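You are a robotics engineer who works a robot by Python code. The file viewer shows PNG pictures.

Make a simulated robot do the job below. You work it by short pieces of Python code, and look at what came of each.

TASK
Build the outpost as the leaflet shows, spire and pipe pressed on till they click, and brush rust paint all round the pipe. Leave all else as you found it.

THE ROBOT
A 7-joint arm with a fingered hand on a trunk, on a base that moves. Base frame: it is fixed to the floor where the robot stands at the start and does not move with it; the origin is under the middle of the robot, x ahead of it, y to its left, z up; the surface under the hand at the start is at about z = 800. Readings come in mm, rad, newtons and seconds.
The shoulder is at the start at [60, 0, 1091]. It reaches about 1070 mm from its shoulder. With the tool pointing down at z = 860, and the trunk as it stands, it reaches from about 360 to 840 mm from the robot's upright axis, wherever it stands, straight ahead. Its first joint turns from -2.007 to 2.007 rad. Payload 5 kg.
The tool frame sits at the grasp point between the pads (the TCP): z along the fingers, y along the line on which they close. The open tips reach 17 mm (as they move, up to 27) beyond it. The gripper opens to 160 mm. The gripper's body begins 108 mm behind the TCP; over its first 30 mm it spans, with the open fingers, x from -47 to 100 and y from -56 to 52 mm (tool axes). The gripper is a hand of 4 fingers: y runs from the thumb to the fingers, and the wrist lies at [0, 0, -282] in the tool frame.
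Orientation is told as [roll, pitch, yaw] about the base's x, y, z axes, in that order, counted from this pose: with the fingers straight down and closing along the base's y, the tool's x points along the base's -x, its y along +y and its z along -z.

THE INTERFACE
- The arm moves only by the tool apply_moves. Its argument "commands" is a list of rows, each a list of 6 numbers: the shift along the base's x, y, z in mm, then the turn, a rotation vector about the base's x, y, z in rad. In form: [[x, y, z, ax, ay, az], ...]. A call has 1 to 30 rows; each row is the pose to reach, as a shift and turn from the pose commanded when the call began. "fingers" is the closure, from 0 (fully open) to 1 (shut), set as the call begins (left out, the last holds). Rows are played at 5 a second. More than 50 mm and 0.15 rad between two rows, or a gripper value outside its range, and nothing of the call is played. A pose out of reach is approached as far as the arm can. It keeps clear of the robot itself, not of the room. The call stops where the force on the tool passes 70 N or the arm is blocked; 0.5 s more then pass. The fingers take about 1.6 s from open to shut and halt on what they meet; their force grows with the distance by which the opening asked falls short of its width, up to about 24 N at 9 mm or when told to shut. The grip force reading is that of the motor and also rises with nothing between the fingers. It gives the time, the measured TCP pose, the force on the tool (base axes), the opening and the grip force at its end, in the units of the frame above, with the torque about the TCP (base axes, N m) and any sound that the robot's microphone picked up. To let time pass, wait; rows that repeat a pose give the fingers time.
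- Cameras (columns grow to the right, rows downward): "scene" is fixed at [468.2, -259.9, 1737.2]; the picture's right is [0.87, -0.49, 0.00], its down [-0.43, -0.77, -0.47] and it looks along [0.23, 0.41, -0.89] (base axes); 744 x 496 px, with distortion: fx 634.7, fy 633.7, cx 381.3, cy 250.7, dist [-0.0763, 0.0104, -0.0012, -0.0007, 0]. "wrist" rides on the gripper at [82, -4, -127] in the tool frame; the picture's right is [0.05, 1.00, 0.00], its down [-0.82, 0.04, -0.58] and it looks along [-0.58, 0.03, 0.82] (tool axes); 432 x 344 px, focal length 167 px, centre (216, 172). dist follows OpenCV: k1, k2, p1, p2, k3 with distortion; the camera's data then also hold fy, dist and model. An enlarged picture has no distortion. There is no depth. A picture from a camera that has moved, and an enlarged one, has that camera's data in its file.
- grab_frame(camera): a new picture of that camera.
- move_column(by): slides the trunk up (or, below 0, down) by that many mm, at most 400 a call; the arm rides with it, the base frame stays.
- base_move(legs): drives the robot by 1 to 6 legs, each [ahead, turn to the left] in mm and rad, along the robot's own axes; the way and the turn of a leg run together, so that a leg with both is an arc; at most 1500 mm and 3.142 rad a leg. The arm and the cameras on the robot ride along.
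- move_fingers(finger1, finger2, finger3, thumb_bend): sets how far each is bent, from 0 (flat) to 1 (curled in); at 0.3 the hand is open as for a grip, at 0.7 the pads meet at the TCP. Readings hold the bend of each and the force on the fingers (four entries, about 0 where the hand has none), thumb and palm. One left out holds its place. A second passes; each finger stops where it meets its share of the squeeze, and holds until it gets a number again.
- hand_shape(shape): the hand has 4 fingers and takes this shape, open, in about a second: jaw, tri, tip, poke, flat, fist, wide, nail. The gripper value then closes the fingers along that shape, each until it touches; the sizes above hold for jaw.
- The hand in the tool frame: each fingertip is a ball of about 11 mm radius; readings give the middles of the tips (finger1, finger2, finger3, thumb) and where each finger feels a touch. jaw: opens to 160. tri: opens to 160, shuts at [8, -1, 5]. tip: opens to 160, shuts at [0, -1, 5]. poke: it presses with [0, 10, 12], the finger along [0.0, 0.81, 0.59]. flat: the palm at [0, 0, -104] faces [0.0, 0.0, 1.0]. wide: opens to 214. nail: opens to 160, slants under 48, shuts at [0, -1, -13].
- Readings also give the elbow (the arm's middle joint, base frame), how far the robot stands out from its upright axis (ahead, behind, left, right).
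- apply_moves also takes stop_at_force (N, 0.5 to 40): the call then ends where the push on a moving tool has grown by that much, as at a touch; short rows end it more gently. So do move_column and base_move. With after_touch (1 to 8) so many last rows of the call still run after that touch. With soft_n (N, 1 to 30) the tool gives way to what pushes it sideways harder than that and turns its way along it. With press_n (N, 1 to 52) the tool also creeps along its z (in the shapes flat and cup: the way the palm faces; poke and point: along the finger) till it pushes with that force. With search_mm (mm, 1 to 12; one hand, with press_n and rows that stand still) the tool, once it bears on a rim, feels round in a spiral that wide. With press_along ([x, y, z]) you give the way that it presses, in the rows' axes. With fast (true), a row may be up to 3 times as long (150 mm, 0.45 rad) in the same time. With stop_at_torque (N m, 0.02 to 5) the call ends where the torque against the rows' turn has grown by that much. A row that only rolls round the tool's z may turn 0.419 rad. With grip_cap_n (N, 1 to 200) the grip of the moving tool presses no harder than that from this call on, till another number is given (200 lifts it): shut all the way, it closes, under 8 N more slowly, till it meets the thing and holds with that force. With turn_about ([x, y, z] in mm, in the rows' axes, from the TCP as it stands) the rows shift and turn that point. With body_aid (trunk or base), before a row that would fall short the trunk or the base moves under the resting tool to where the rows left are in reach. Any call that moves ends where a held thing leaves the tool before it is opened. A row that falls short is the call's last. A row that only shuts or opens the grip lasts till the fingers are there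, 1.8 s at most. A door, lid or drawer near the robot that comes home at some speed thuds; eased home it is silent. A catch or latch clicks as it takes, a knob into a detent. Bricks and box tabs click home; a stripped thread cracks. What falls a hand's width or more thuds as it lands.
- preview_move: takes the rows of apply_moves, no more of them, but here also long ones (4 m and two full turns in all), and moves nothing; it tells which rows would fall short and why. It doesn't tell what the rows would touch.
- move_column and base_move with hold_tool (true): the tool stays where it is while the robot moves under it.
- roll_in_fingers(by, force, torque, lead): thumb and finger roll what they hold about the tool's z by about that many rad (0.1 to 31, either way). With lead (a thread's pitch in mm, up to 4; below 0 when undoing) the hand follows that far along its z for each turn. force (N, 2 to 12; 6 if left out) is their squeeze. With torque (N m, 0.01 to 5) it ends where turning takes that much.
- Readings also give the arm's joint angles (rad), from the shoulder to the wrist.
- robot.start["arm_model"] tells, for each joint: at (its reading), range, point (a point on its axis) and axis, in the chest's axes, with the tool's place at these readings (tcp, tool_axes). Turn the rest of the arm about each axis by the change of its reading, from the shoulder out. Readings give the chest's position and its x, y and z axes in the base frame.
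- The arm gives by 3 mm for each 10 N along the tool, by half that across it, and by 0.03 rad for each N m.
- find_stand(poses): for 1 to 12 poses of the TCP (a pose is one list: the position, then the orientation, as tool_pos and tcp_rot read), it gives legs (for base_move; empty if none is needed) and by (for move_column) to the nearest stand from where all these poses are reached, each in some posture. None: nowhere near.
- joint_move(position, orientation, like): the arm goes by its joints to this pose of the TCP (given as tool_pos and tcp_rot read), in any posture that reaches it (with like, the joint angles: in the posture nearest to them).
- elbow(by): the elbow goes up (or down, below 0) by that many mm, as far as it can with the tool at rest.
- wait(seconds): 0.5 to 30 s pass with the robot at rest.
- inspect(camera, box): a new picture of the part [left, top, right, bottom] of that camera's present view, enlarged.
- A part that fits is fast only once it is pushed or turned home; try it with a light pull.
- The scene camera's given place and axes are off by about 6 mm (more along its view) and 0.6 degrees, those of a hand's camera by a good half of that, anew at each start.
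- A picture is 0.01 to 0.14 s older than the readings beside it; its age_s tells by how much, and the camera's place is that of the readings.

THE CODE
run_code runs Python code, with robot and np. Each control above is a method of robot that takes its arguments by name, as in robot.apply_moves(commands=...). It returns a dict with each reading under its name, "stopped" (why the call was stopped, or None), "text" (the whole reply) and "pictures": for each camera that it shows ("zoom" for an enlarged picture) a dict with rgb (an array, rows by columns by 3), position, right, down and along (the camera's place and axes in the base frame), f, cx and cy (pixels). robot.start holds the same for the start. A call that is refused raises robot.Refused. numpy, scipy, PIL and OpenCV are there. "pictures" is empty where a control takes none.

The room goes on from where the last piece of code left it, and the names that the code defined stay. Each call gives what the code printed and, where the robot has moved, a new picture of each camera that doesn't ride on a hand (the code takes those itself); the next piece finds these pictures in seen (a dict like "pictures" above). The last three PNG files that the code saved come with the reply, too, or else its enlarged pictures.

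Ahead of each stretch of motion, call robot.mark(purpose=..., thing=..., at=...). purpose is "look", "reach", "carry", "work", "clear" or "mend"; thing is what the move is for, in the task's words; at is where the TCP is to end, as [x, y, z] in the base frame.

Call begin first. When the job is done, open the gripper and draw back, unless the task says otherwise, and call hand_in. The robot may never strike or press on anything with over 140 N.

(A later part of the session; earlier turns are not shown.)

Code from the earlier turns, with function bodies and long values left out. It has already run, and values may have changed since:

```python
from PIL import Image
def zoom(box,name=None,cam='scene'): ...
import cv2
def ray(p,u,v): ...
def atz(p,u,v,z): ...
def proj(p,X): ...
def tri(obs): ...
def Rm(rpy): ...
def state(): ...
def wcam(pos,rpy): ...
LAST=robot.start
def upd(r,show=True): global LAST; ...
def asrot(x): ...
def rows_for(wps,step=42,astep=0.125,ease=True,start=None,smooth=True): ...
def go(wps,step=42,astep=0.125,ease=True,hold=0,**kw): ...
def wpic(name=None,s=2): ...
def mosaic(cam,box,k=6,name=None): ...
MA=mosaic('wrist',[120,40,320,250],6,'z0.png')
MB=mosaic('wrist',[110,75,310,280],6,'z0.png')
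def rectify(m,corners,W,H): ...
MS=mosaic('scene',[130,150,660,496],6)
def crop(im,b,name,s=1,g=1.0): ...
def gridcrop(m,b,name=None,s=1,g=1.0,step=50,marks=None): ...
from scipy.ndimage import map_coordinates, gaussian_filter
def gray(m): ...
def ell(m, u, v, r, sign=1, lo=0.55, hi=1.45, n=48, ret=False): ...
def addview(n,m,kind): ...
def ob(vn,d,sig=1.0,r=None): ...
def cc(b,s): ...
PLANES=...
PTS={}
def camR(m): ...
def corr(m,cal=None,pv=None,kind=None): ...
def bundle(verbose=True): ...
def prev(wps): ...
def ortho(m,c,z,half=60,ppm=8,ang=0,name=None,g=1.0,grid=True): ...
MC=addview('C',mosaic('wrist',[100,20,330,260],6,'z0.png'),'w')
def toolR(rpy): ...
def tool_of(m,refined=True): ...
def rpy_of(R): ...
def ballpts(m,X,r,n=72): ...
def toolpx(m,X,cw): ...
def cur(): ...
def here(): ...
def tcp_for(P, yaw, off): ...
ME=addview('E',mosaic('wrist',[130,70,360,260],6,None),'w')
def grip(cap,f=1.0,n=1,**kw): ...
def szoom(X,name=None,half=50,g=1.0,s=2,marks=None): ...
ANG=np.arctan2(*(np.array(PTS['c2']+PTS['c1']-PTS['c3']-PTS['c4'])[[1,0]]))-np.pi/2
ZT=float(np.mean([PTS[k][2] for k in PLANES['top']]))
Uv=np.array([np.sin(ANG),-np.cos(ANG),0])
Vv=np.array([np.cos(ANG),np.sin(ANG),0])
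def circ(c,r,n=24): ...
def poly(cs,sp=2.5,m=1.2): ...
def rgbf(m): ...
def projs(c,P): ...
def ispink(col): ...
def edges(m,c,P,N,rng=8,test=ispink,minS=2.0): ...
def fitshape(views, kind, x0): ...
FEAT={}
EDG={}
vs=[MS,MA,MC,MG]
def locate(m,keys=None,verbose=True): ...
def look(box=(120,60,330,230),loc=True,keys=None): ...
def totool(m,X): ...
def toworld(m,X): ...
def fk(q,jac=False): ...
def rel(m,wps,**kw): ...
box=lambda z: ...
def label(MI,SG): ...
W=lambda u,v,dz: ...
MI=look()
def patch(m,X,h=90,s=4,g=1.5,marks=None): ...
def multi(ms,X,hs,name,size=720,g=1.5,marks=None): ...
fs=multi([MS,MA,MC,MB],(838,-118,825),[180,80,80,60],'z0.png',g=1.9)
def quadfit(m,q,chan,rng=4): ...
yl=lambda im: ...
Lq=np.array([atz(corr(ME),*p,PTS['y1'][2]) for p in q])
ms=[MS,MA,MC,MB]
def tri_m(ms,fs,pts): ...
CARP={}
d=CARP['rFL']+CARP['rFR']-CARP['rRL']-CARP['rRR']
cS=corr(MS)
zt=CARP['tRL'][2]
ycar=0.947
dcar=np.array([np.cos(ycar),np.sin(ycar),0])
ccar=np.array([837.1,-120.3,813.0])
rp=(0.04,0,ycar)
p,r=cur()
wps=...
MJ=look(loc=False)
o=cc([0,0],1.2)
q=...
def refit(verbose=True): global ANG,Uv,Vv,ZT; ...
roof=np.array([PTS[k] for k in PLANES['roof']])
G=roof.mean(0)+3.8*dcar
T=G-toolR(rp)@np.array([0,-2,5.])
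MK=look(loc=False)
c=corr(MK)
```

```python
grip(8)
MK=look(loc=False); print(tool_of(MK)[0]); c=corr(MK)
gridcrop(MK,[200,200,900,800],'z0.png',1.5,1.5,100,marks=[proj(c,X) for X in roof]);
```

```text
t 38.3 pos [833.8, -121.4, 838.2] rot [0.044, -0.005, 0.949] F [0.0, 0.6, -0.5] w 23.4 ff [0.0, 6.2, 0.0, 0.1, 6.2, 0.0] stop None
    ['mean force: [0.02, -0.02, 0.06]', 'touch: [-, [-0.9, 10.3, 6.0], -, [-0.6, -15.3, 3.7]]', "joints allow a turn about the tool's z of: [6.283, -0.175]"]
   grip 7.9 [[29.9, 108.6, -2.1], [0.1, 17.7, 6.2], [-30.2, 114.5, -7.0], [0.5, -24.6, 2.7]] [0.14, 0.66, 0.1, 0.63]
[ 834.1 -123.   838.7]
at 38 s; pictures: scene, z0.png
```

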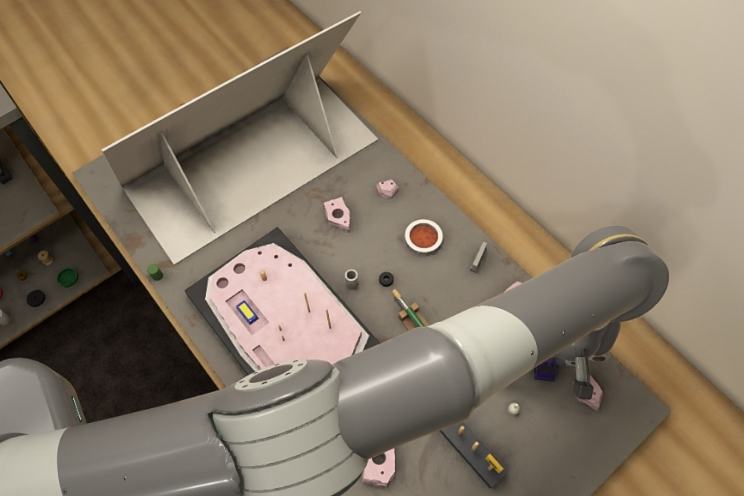

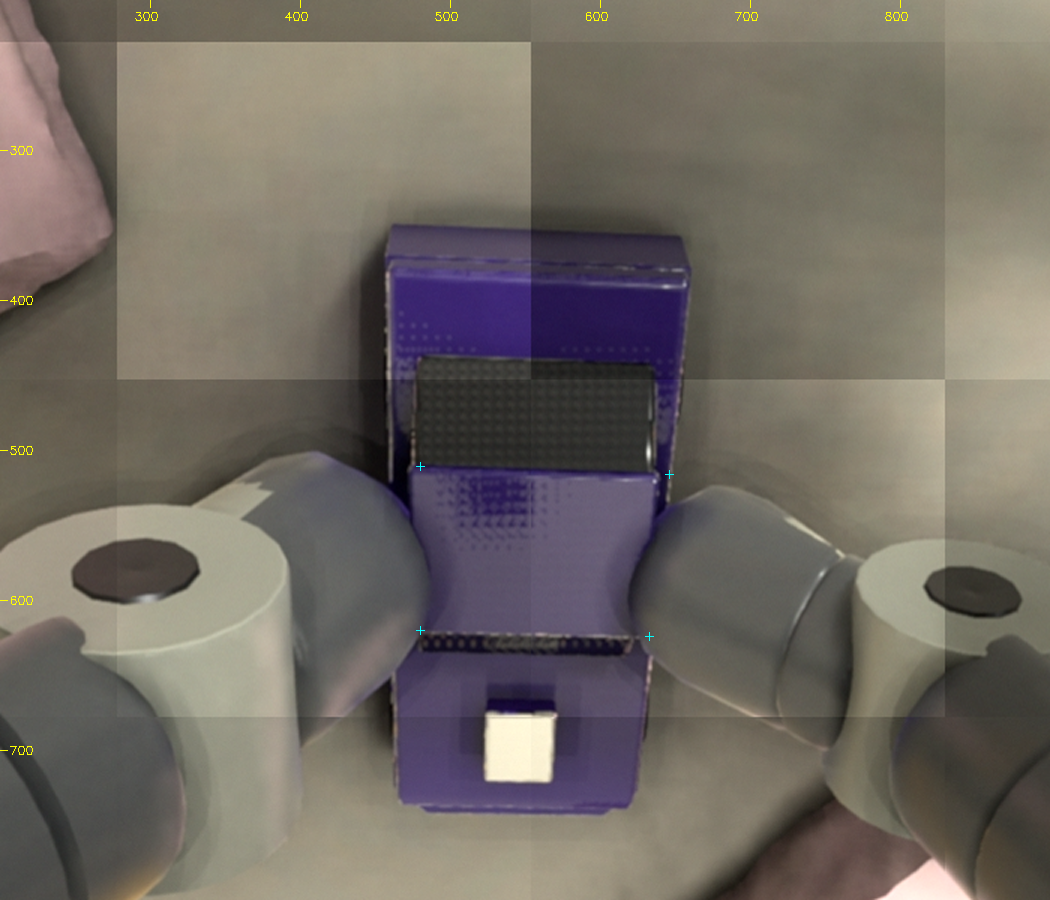

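```python
o=cc([200,200],1.5)
sc=np.array([atz(c,*o(*q),PTS['scoop'][2]) for q in((485,712),(556,714),(553,782),(484,780))]); print(sc.mean(0),PTS['scoop'])
dsh=sc.mean(0)-PTS['scoop']
ccar2=roof.mean(0)+7.8*dcar+dsh; ccar2[2]=813.5
carT=totool(MK,ccar2); print(carT)
cp=np.r_[FEAT['car'][:2],0]; yw=ANG-np.pi/2; rpK=rpy_of(tool_of(MK)[1]); rp2=(rpK[0],rpK[1],yw+rpK[2]-ycar)
T=cp+[0,0,864.5]-toolR(rp2)@carT; print(T)
p,r=cur()
robot.mark(purpose='carry',thing='car (step 3)',at=[float(T[0]),float(T[1]),875])
go([(p+[0,0,30],None),((800,-95,935),(0.04,0,0.7)),((600,70,985),(0.04,0,-0.7)),((T[0]+8,T[1]-5,965),(0.04,0,-1.33)),((T[0],T[1],930),rp2),(T,None)],step=36,astep=0.125,hold=1)
ML=look(); print(tool_of(ML)[0],rpy_of(tool_of(ML)[1])*1000, toworld(ML,carT))
SG=szoom((477,150,870),None,32)
gridcrop(ML,[300,250,800,800],'z0.png',2,1.5);gridcrop(SG,[0,0,900,800],'z1.png',2.5,1.5);
```

```text
[ 850.5 -104.2  829.2] [ 849.9 -103.6  829.2]
[-4.1 -3.4 25.1]
[478.4 155.9 889.7]
t 43.5 pos [478.7, 158.7, 890.2] rot [0.038, 0.001, -1.381] F [0.3, 0.5, -0.1] w 22.2 ff [0.0, 6.1, 0.0, 0.0, 6.2, 0.0] stop None
    ['touch: [-, [0.2, 9.2, 6.1], -, [0.4, -14.8, 3.7]]', "joints allow a turn about the tool's z of: [2.967, -3.84]"]
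locate n 166 med 0.16 pv [ 0.6 -1.4  0.2] [-2.4  0.1 -1.6]
[478.5 157.8 890.5] [   38.      0.8 -1381.1] [476.9 153.3 865.3]
at 44 s; pictures: scene, z0.png, z1.png
```

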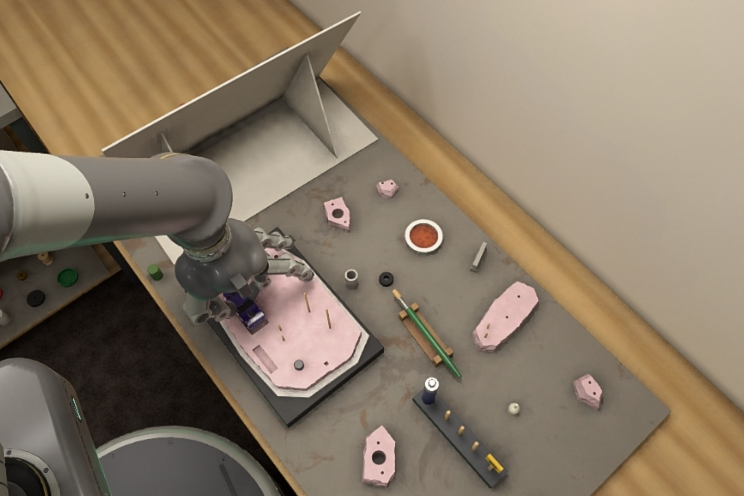

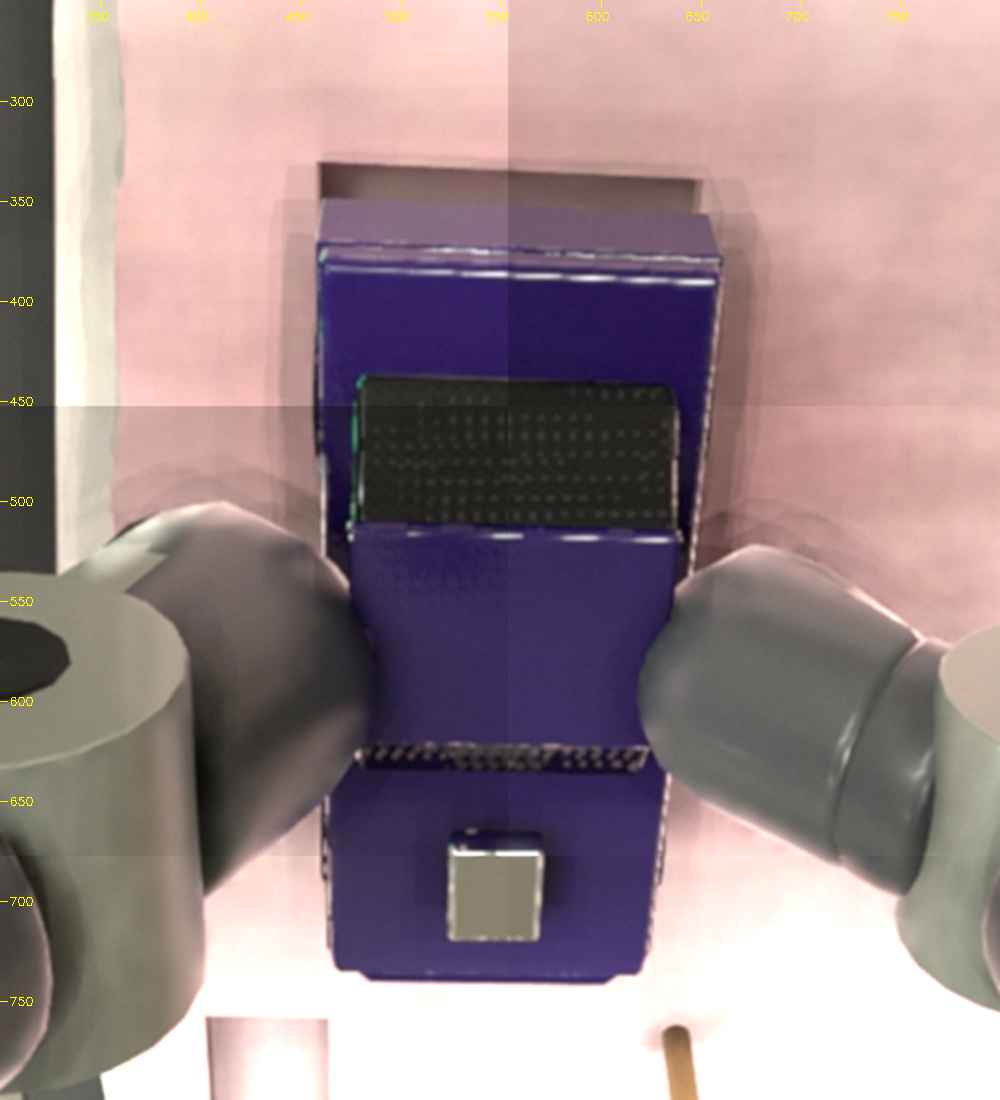

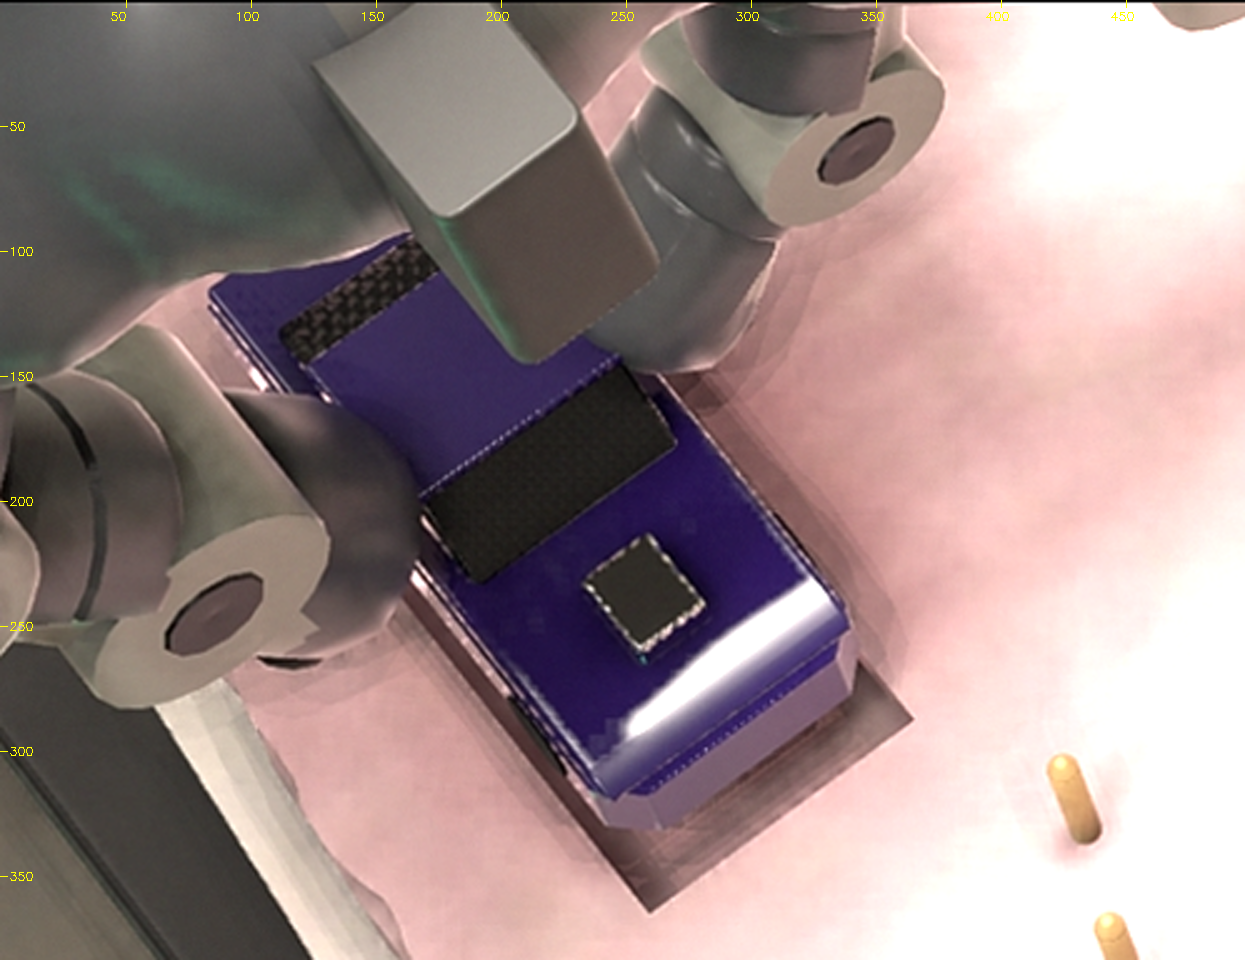

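```python
ow=cc([300,250],2); os_=cc([0,0],2.5)
X,e=tri([(corr(ML),*ow(495,894)),(corr(SG),*os_(645,592))]); print(X,e,'pred',toworld(ML,totool(MK,sc.mean(0))))
cw_=toworld(ML,carT); zb=cw_[2]
rb=[atz(corr(ML),*ow(*q),zb) for q in((323,199),(709,216))]; fb=[atz(corr(SG),*os_(*q),zb) for q in((662,828),(852,697),(607,826))]
uv=lambda X,c=cp:np.array([(np.array(X)-c)@Uv,(np.array(X)-c)@Vv,X[2]])
print('centre',uv(cw_),'rear',[uv(x) for x in rb],'front',[uv(x) for x in fb],FEAT['car'])
```

```text
[481.  132.9 880.3] [np.float64(0.03502360905534539), np.float64(0.035023609055501254)] pred [480.7 132.9 880.9]
centre [ -1.9   0.4 865.3] rear [array([-35.8, -14.6, 865.3]), array([-35.8,  15.2, 865.3])] front [array([ 33.5, -10.7, 865.3]), array([ 34.2,  11.2, 865.3]), array([ 29.9, -14.6, 865.3])] [476.9 151.4  35.6  15.7]
at 44 s; pictures: none, as the robot has not moved
```

```python
carT=totool(ML,cp+Uv*-1.1+Vv*0.3+[0,0,865.0])
p,R=tool_of(ML)
rel(ML,[(p+Uv*1.1-Vv*0.3+[0,0,-3],None),(p+Uv*1.1-Vv*0.3+[0,0,-7],None)],step=3,hold=1)
MM=look(); print(uv(toworld(MM,carT)),(rpy_of(tool_of(MM)[1])-rpy_of(R))*1000)
```

```text
t 44.6 pos [479.8, 155.4, 882.3] rot [0.038, 0.001, -1.381] F [0.3, -0.2, 0.2] w 22.2 ff [0.0, 6.2, 0.0, 0.0, 6.1, 0.0] stop None
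    ['touch: [-, [0.3, 9.4, 5.7], -, [-0.1, -15.4, 3.0]]', "joints allow a turn about the tool's z of: [2.967, -3.84]"]
   cmd [-0.1 -1.1 -7. ] [0. 0. 0.] dq mrad [ 26.  20.  25.   7. -28. -18.  30.]
locate n 148 med 0.24 pv [ 0.5 -0.   0.4] [-0.4 -0.5 -0.9]
[  0.8  -0.4 858.1] [0.1 0.2 0.4]
at 45 s; pictures: scene, 415_zoom.png, 416_zoom.png, 417_zoom.png
```

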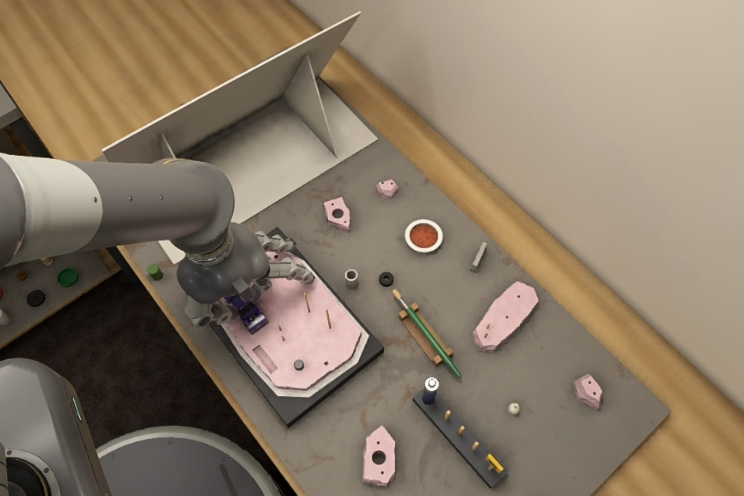

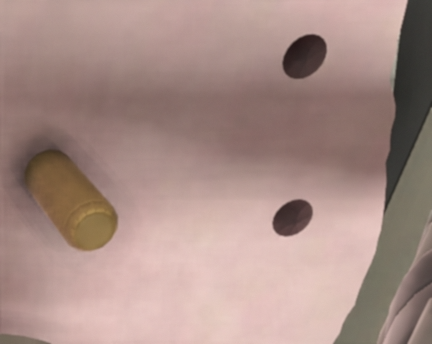

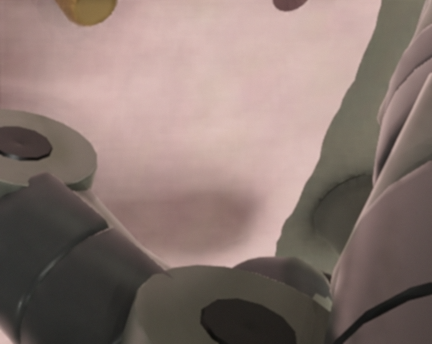

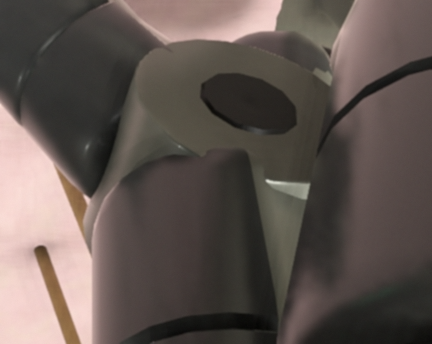

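```python
def descend(dxy,dz,per=1.5,force=3,first=1,**kw):
    n=int(np.ceil(dz/per)); rows=[[float(dxy[0]*min(1,(i+1)/first)),float(dxy[1]*min(1,(i+1)/first)),-float(dz*(i+1)/n),0,0,0] for i in range(n)]
    rows.append(rows[-1])
    return upd(robot.apply_moves(commands=rows,stop_at_force=force,**kw))
descend(-0.7*Uv+0.35*Vv,9.5,1.3)
MM=look(); print(uv(toworld(MM,carT)))
SG=szoom((477,150,870),None,32)
gridcrop(MM,[300,250,800,800],'z0.png',2,1.2);gridcrop(SG,[0,0,900,800],'z1.png',2.5,1.2);
```

```text
t 46.6 pos [478.9, 157.8, 876.6] rot [0.039, 0.001, -1.38] F [0.4, -1.5, -0.4] w 21.4 ff [0.1, 6.3, 0.1, 0.0, 6.2, 0.1] stop stopped in row 7: the force on the tool changed by as much as was asked; the commanded pose now lies on the row's line, as far along as the tool got
    ['touch: [-, [0.1, 9.8, 6.8], -, [0.0, -14.0, 5.4]]', "joints allow a turn about the tool's z of: [2.967, -3.84]", "stopped in row 7: the force on the tool changed by as much as was asked; the commanded pose now lies on the row's line, as far along as the tool got"]
locate n 144 med 0.24 pv [ 0.2 -1.   0.8] [-1.4 -1.2 -0.5]
[ -0.1  -0.1 851.9]
at 47 s; pictures: scene, z0.png, z1.png
```

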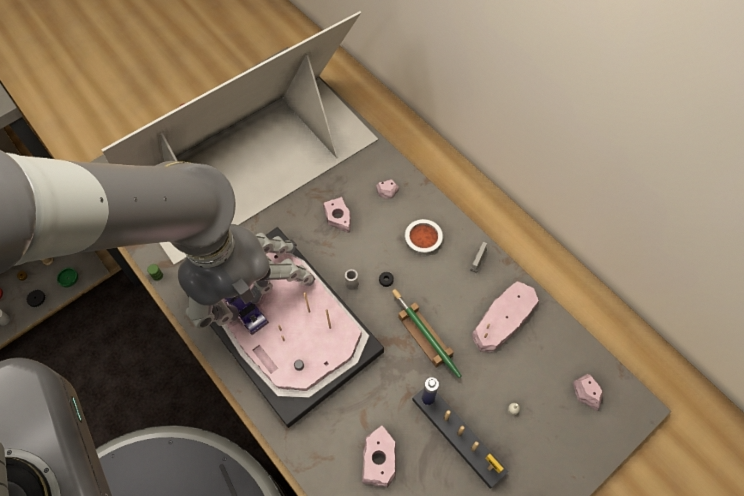

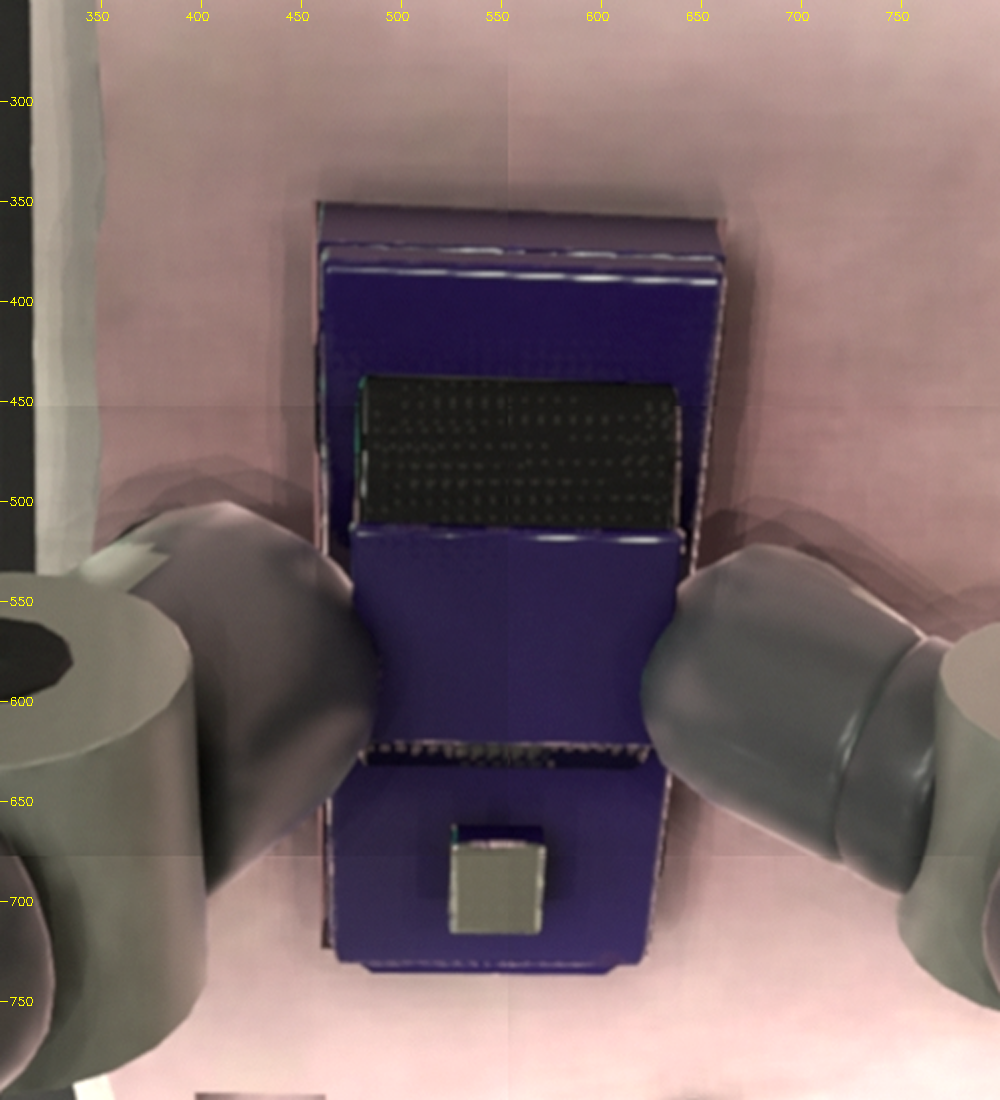

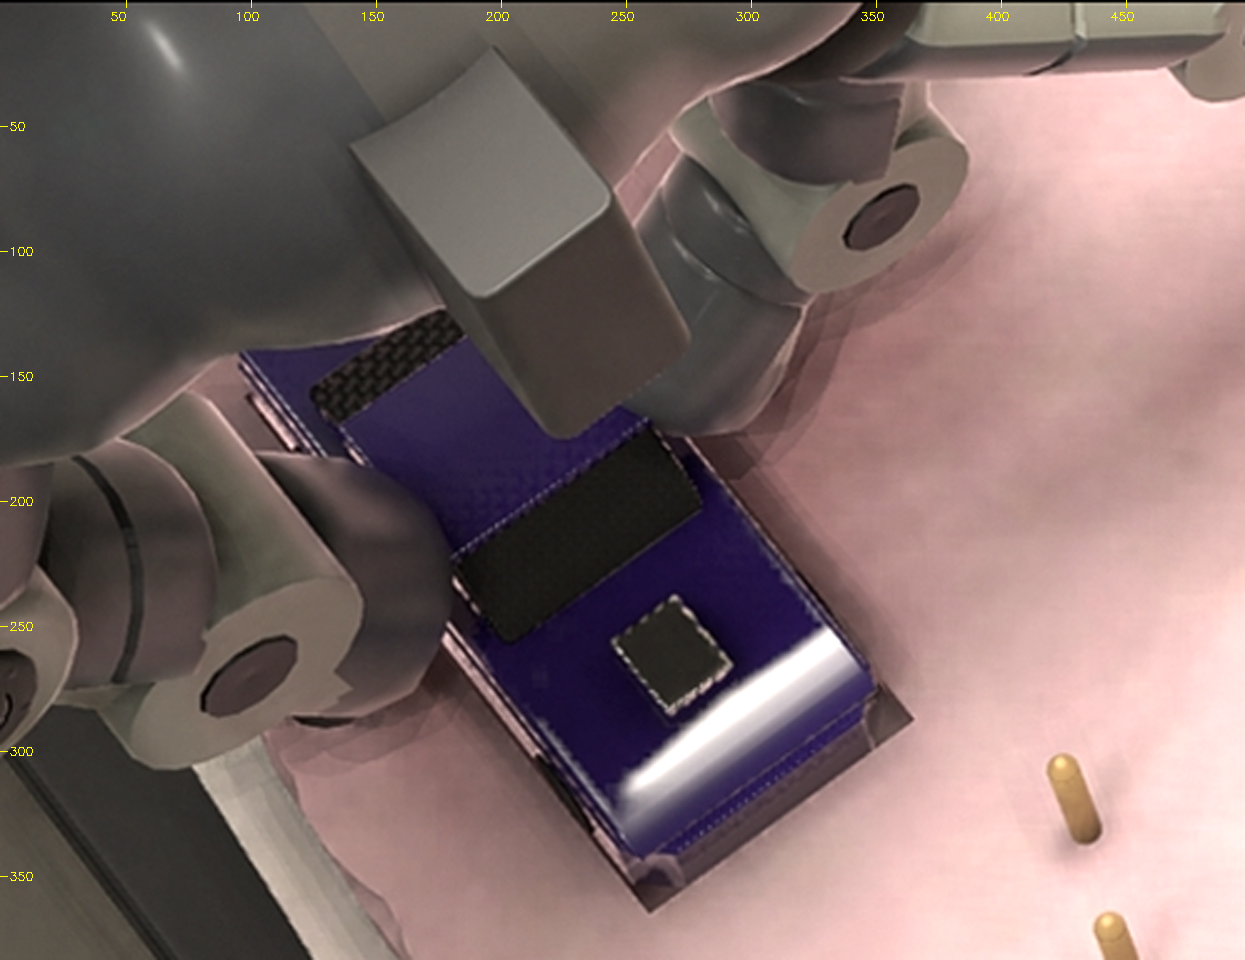

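```python
robot.mark(purpose='clear',thing='car (step 3)',at=[490,150,960])
upd(robot.apply_moves(commands=[[0,0,0,0,0,0]],fingers=0.77))
MM=look(); gridcrop(MM,[300,250,800,800],'z0.png',1.5,1.2)
E1,E2=PTS['E1'],PTS['E2']; aE=np.arctan2(*(E1-E2)[[1,0]]); L1=(PTS['L1t']+PTS['L1b'])/2; L2=(PTS['L2t']+PTS['L2b'])/2; aL=np.arctan2(*(L2-L1)[[1,0]])
print(E1,E2,np.linalg.norm(E1-E2),PTS['L1t'],PTS['L1b'],PTS['L2t'],PTS['L2b'],np.linalg.norm(L1-L2),aE,aL)
angE=ANG+(aE-aL)
Image.fromarray(np.vstack([ortho(m,E2,E2[2],(80,40),9,angE) for m in (MS,MC,MJ)])).save('z1.png')
for k in('s1t','s2t','Pt','Tt','L2t','sq'): print(k,uv(PTS[k],L1))
```

```text
t 48.1 pos [478.9, 157.9, 876.7] rot [0.039, 0.001, -1.38] F [-0.4, 0.1, 0.7] w 35.4 ff [0.1, 0.0, 0.0, 0.0, 0.0, 0.0] stop None
    ['mean force: [0.07, -0.1, 0.08]', "joints allow a turn about the tool's z of: [2.967, -3.84]"]
locate n 148 med 0.24 pv [ 0.2 -1.   0.8] [-1.3 -1.1 -0.6]
[855.3 -21.5 833.5] [819.5 -40.9 833.5] 40.754299236341865 [558.5 105.6 921.4] [558.8 105.7 855.2] [573.9  67.8 921.6] [574.   67.8 855.3] 40.85269923014768 0.4985210902305908 -1.1864629544678438
s1t [ -4.2 -49.9 871.4]
s2t [ 11.7 -55.9 871.6]
Pt [ 57.9 -61.8 862.9]
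Tt [-87.7 -19.9 878.7]
L2t [ 40.    8.  921.6]
sq [ 79.9 -29.9 855.2]
at 48 s; pictures: scene, z0.png
```

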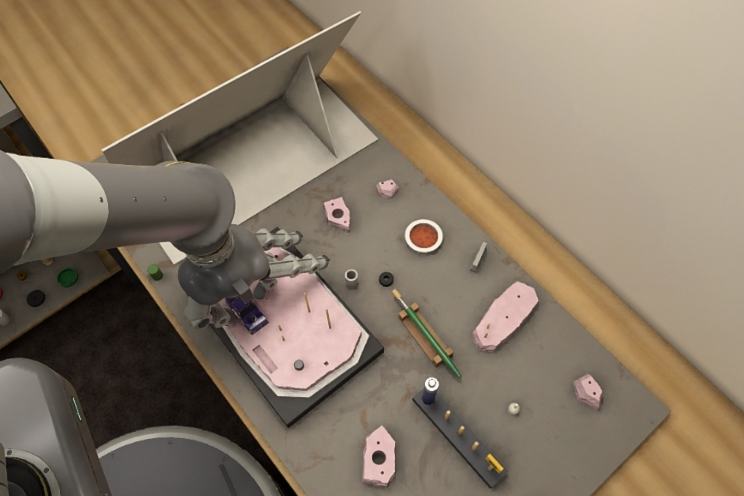

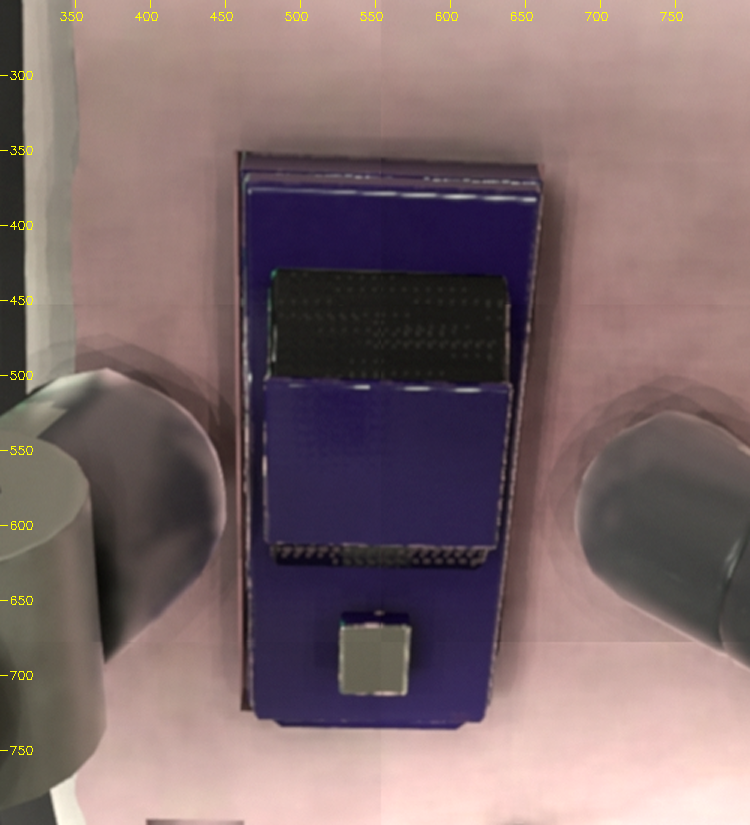

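View /workdir/runs/start0/z1.png

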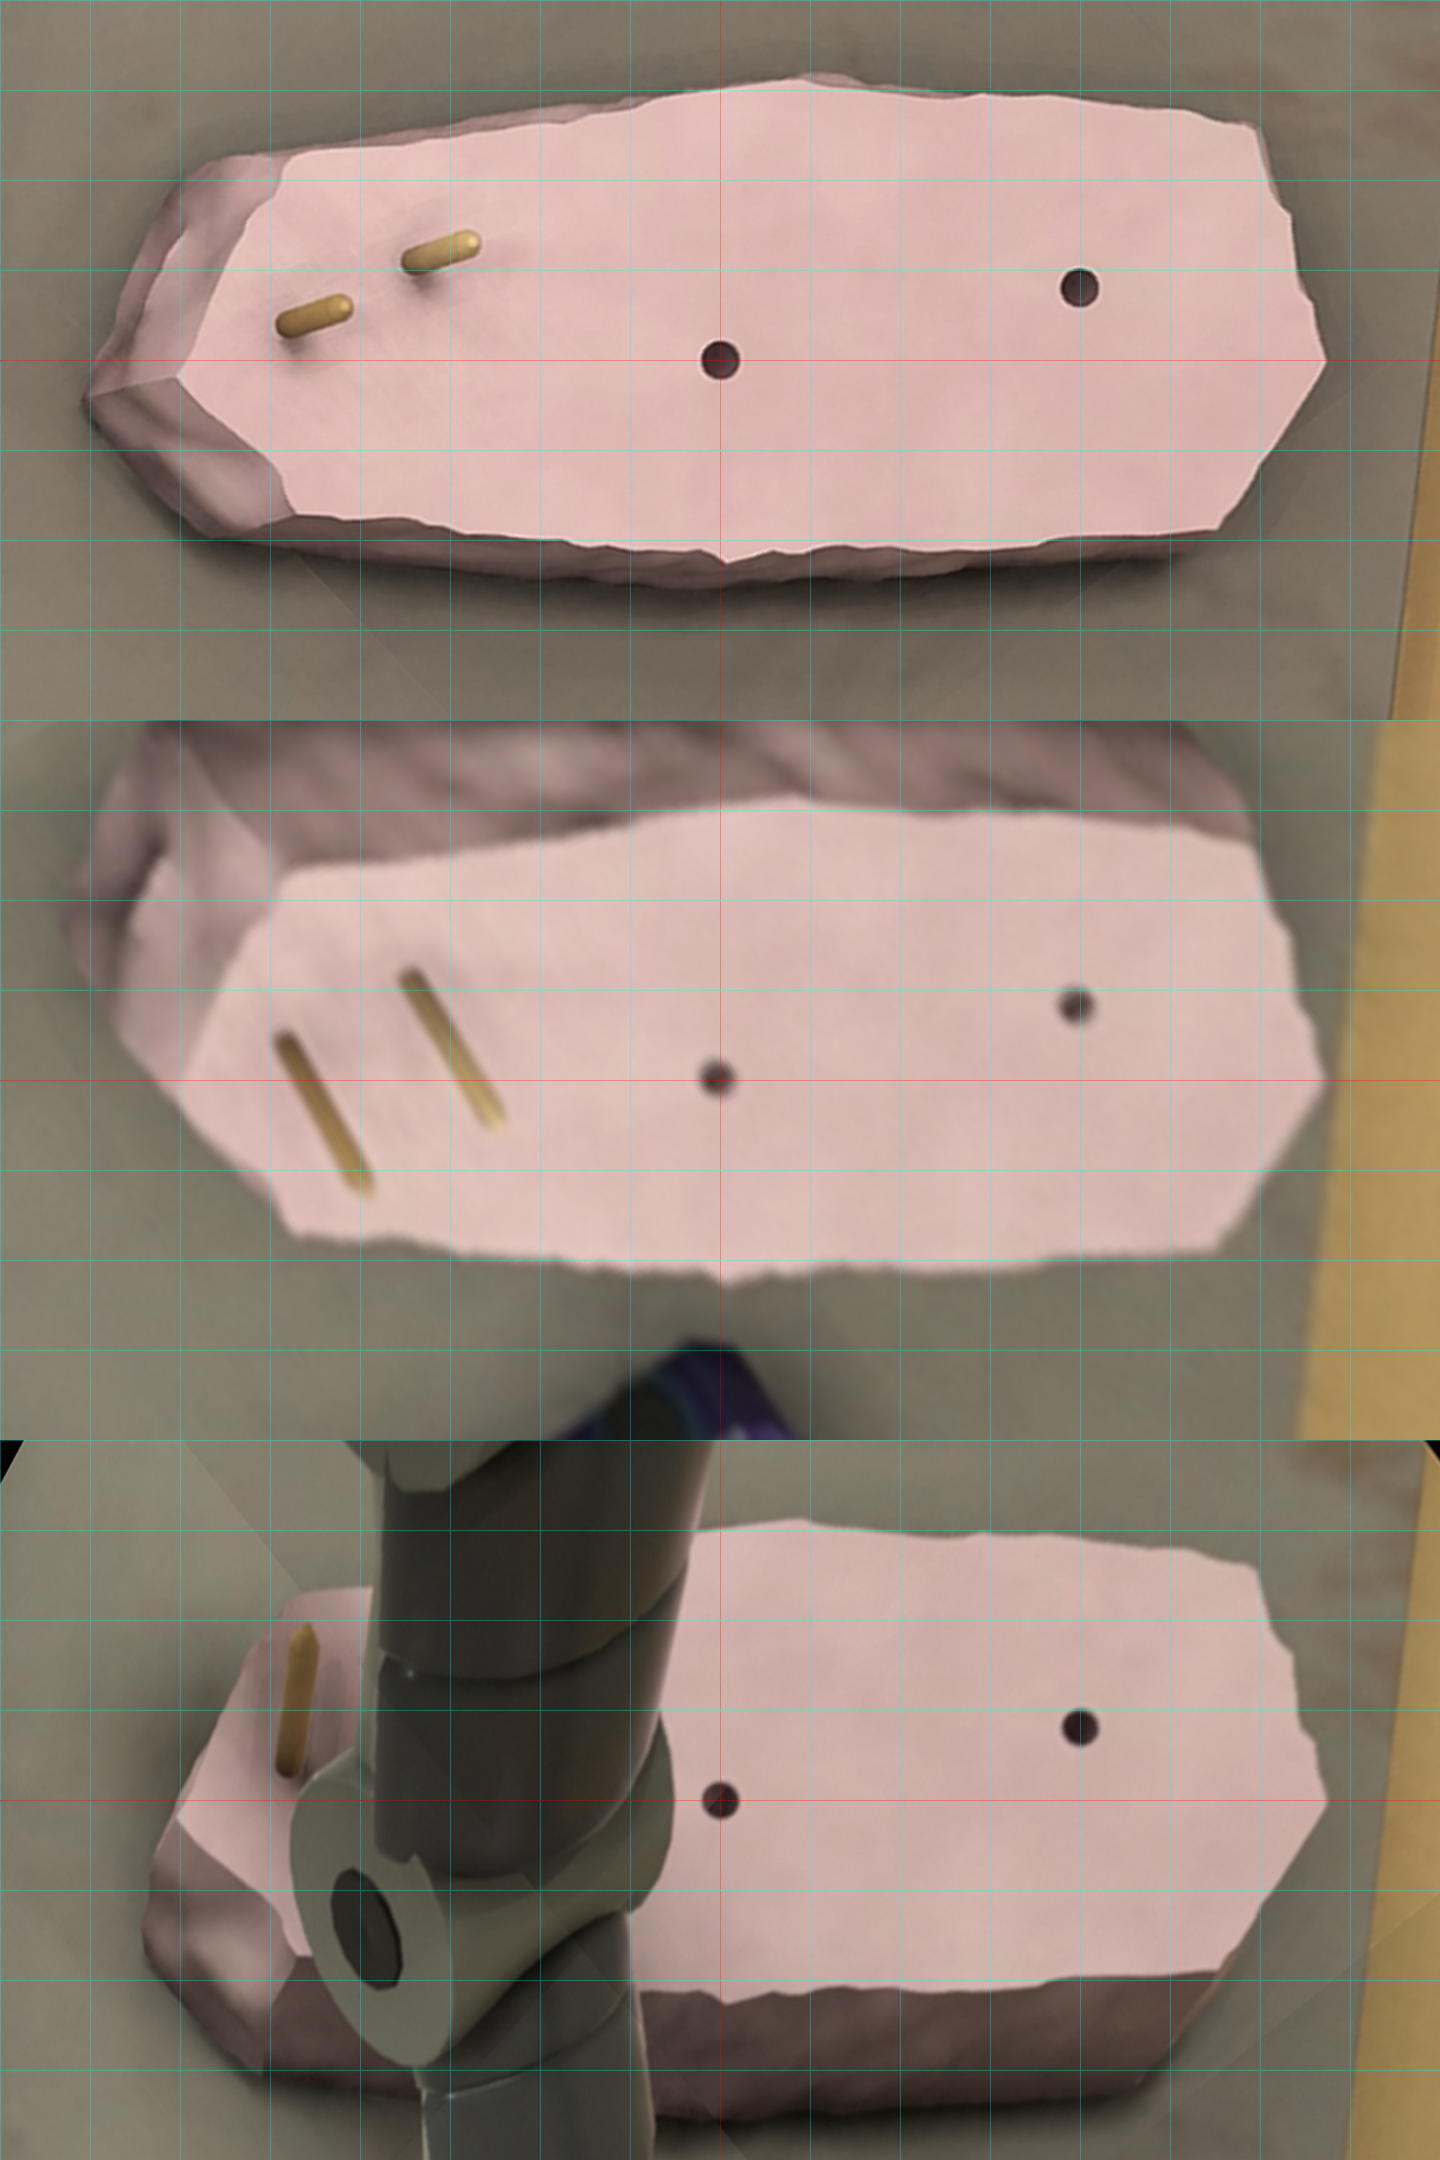

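```python
UE=np.array([np.sin(angE),-np.cos(angE),0]); VE=np.array([np.cos(angE),np.sin(angE),0]); yE=angE-np.pi/2; print(yE)
G=E2+11*UE+5*VE; G[2]=830.3
rp=(0.025,0,yE); T=G-toolR(rp)@np.array([0,-1.5,5.]); print(T)
p,r=cur()
robot.mark(purpose='reach',thing='long foam slab (step 4)',at=[float(x) for x in T])
go([(p+[0,0,25],None),(p+[0,0,75],(0.03,0,-1.3)),((600,95,970),(0.03,0,-0.8)),((800,-18,925),(0.025,0,0.2)),((T[0],T[1],885),rp)],step=42,astep=0.135,hold=1)
r=upd(robot.hand_shape(shape='jaw')); print(r['fingertips'])
MN=addview('N',look((100,50,350,260),loc=False),'w'); c=corr(MN); print(tool_of(MN)[0])
gridcrop(MN,[0,0,1500,1260],'z0.png',1,1.1,100,marks=[proj(c,PTS[k]) for k in('E1','E2','e1t','e2t','C1','C2','bre')]);
```

```text
0.3000360936870765
[828.1 -31.6 835.3]
t 52.0 pos [828.7, -33.7, 884.7] rot [0.025, -0.001, 0.296] F [0.4, -1.2, 0.0] w 35.4 ff [0.0, 0.0, 0.1, 0.0, 0.0, 0.0] stop None
    ["joints allow a turn about the tool's z of: [6.283, -0.873]"]
t 52.9 pos [828.7, -33.9, 884.7] rot [0.025, -0.003, 0.294] F [0.8, -0.6, 0.5] w 159.9 ff [0.0, 0.0, 0.0, 0.1, 0.1, 0.1] stop None
[[30.1, 92.9, 6.4], [-0.2, 88.1, 7.5], [-29.8, 92.0, 6.2], [-0.1, -89.5, 5.1]]
[827.4 -34.6 885.7]
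at 53 s; pictures: scene, z0.png
```

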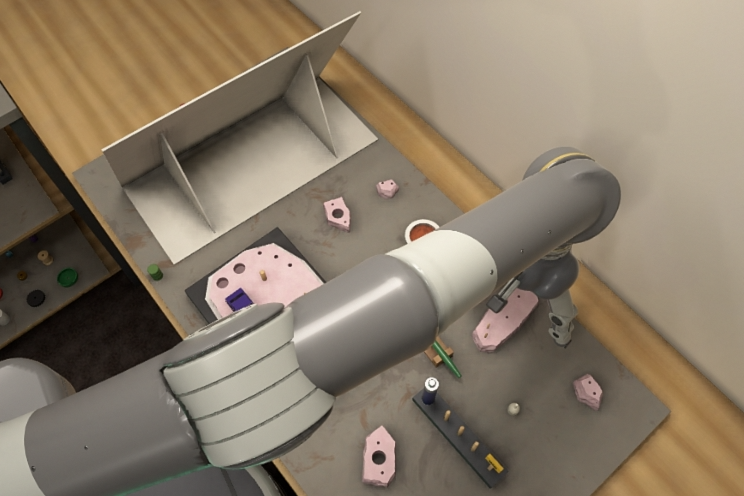

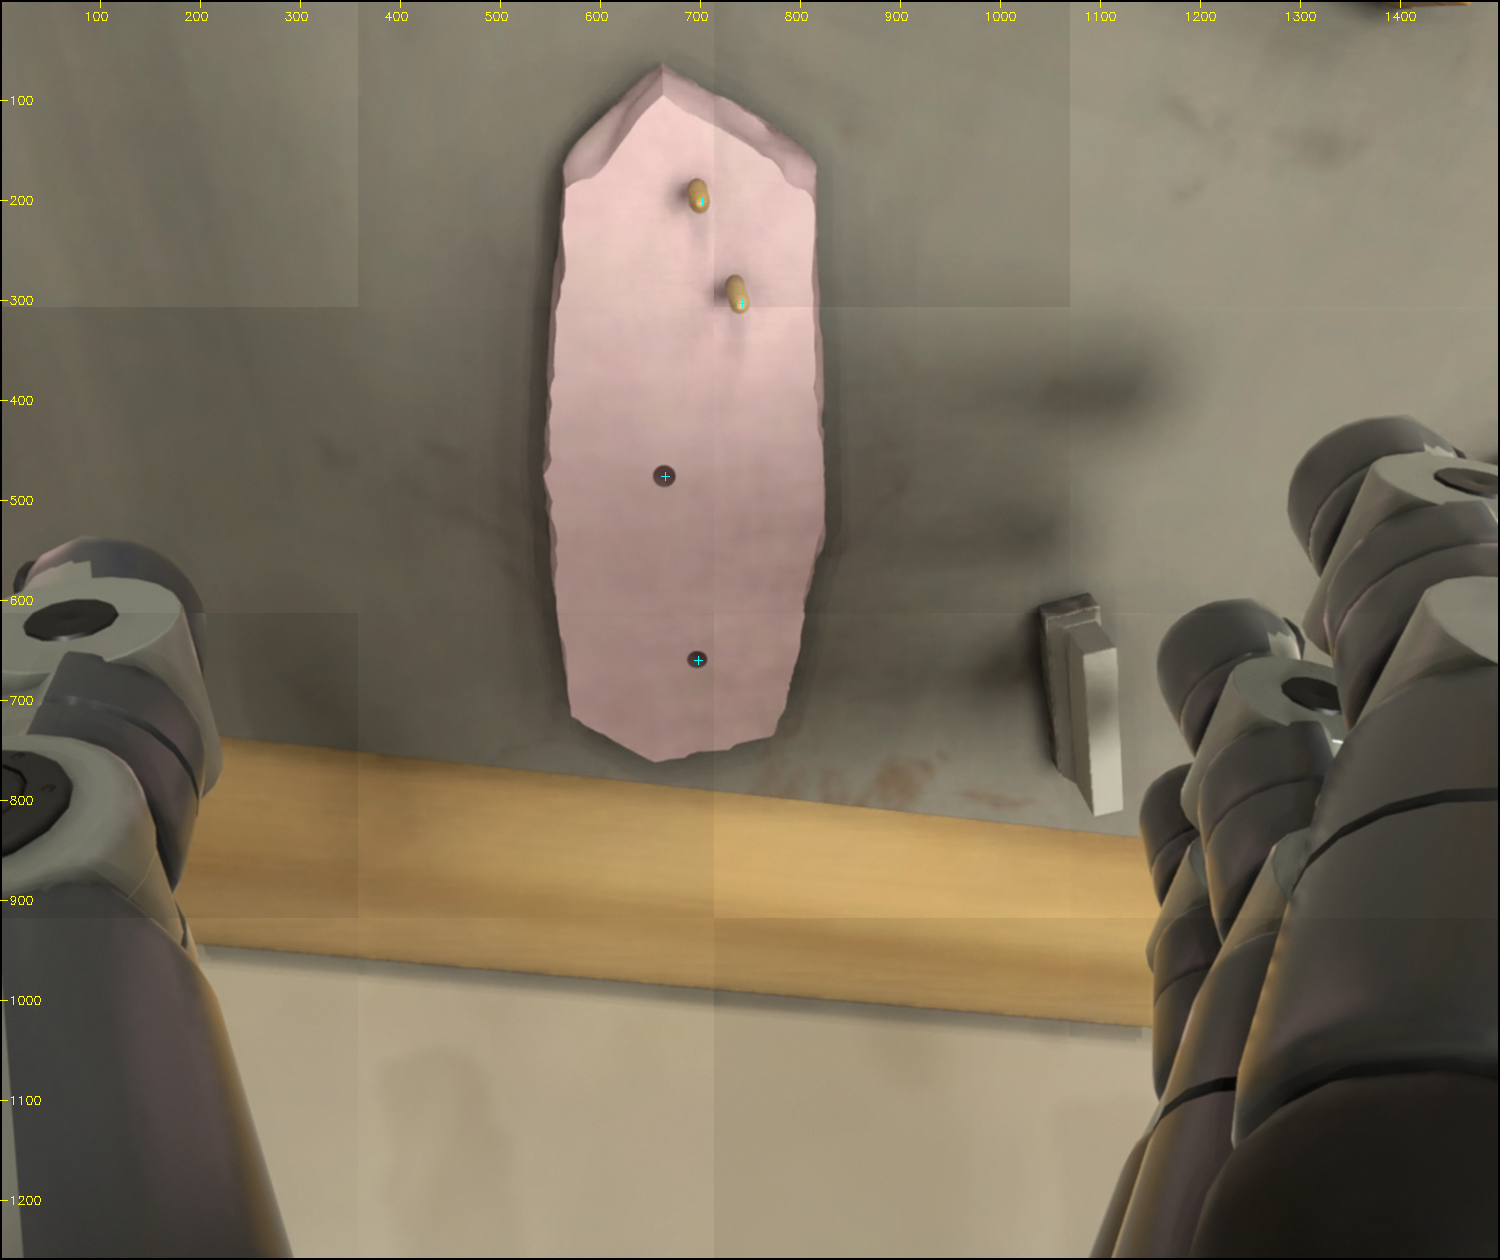

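```python
ob('N',dict(E2=(664,476,11),E1=(697,659.5,9.5),e2t=(700,204),e1t=(740,305)))
rel(MN,[(T+[0,0,22],rp),(T+[0,0,9],None)],step=9,hold=1,fingers=0.57)
print(LAST['fingertips']); here()
```

```text
t 54.8 pos [829.8, -29.7, 843.9] rot [0.027, -0.001, 0.304] F [0.4, -0.4, -0.3] w 72.2 ff [0.0, 0.0, 0.0, 0.0, 0.0, 0.0] stop None
    ["joints allow a turn about the tool's z of: [6.283, -1.047]"]
   cmd [  0.7   3.  -41.3] [-2.9  1.6  5.8] dq mrad [ -9.  52. -13.  10.   2. -73.  33.]
[[29.9, 45.3, 6.3], [0.1, 45.5, 6.1], [-30.0, 45.1, 5.3], [0.2, -50.9, 4.3]]
here [828.7 -30.6 845.9] [0.0291, -0.0011, 0.3043]
at 55 s; pictures: scene
```

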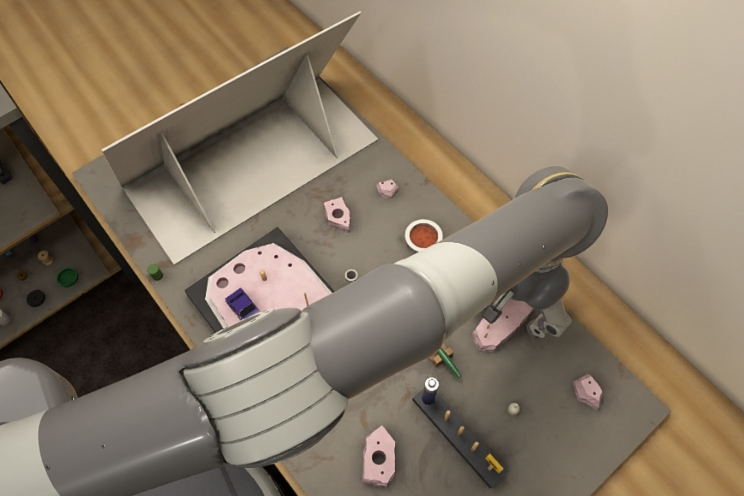

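```python
upd(robot.apply_moves(commands=[[0,0,-5,0,0,0],[0,0,-9.5,0,0,0]]))
grip(10)
MO=look(loc=False); c=corr(MO); print(tool_of(MO)[0],rpy_of(tool_of(MO)[1])*1000)
gridcrop(MO,[0,0,1260,1020],'z0.png',1.1,1.1,100,marks=[proj(c,PTS[k]) for k in('E1','E2','e1t','e2t')]);
```

```text
t 55.5 pos [828.8, -29.2, 835.1] rot [0.027, -0.001, 0.304] F [0.0, 0.3, -0.7] w 70.0 ff [0.0, 0.0, 0.0, 0.1, 0.0, 0.1] stop None
    ["joints allow a turn about the tool's z of: [6.283, -1.047]"]
t 57.0 pos [829.9, -29.7, 835.9] rot [0.027, -0.003, 0.304] F [0.9, 0.0, 0.2] w 49.1 ff [1.1, 0.2, 0.2, 0.0, 1.5, 0.1] stop None
    ['mean force: [-0.12, 0.07, 0.13]', 'touch: [[29.0, 20.8, 7.2], -, -, [0.4, -29.1, 6.1]]', "joints allow a turn about the tool's z of: [6.283, -1.047]"]
   grip 9.5 [[29.9, 29.6, 5.9], [-0.1, 36.2, 6.7], [-29.4, 33.1, 6.8], [-0.1, -40.2, 3.9]] [0.6, 0.57, 0.59, 0.56]
[828.  -29.8 835.2] [ 26.2   0.1 304.2]
at 57 s; pictures: scene, z0.png
```

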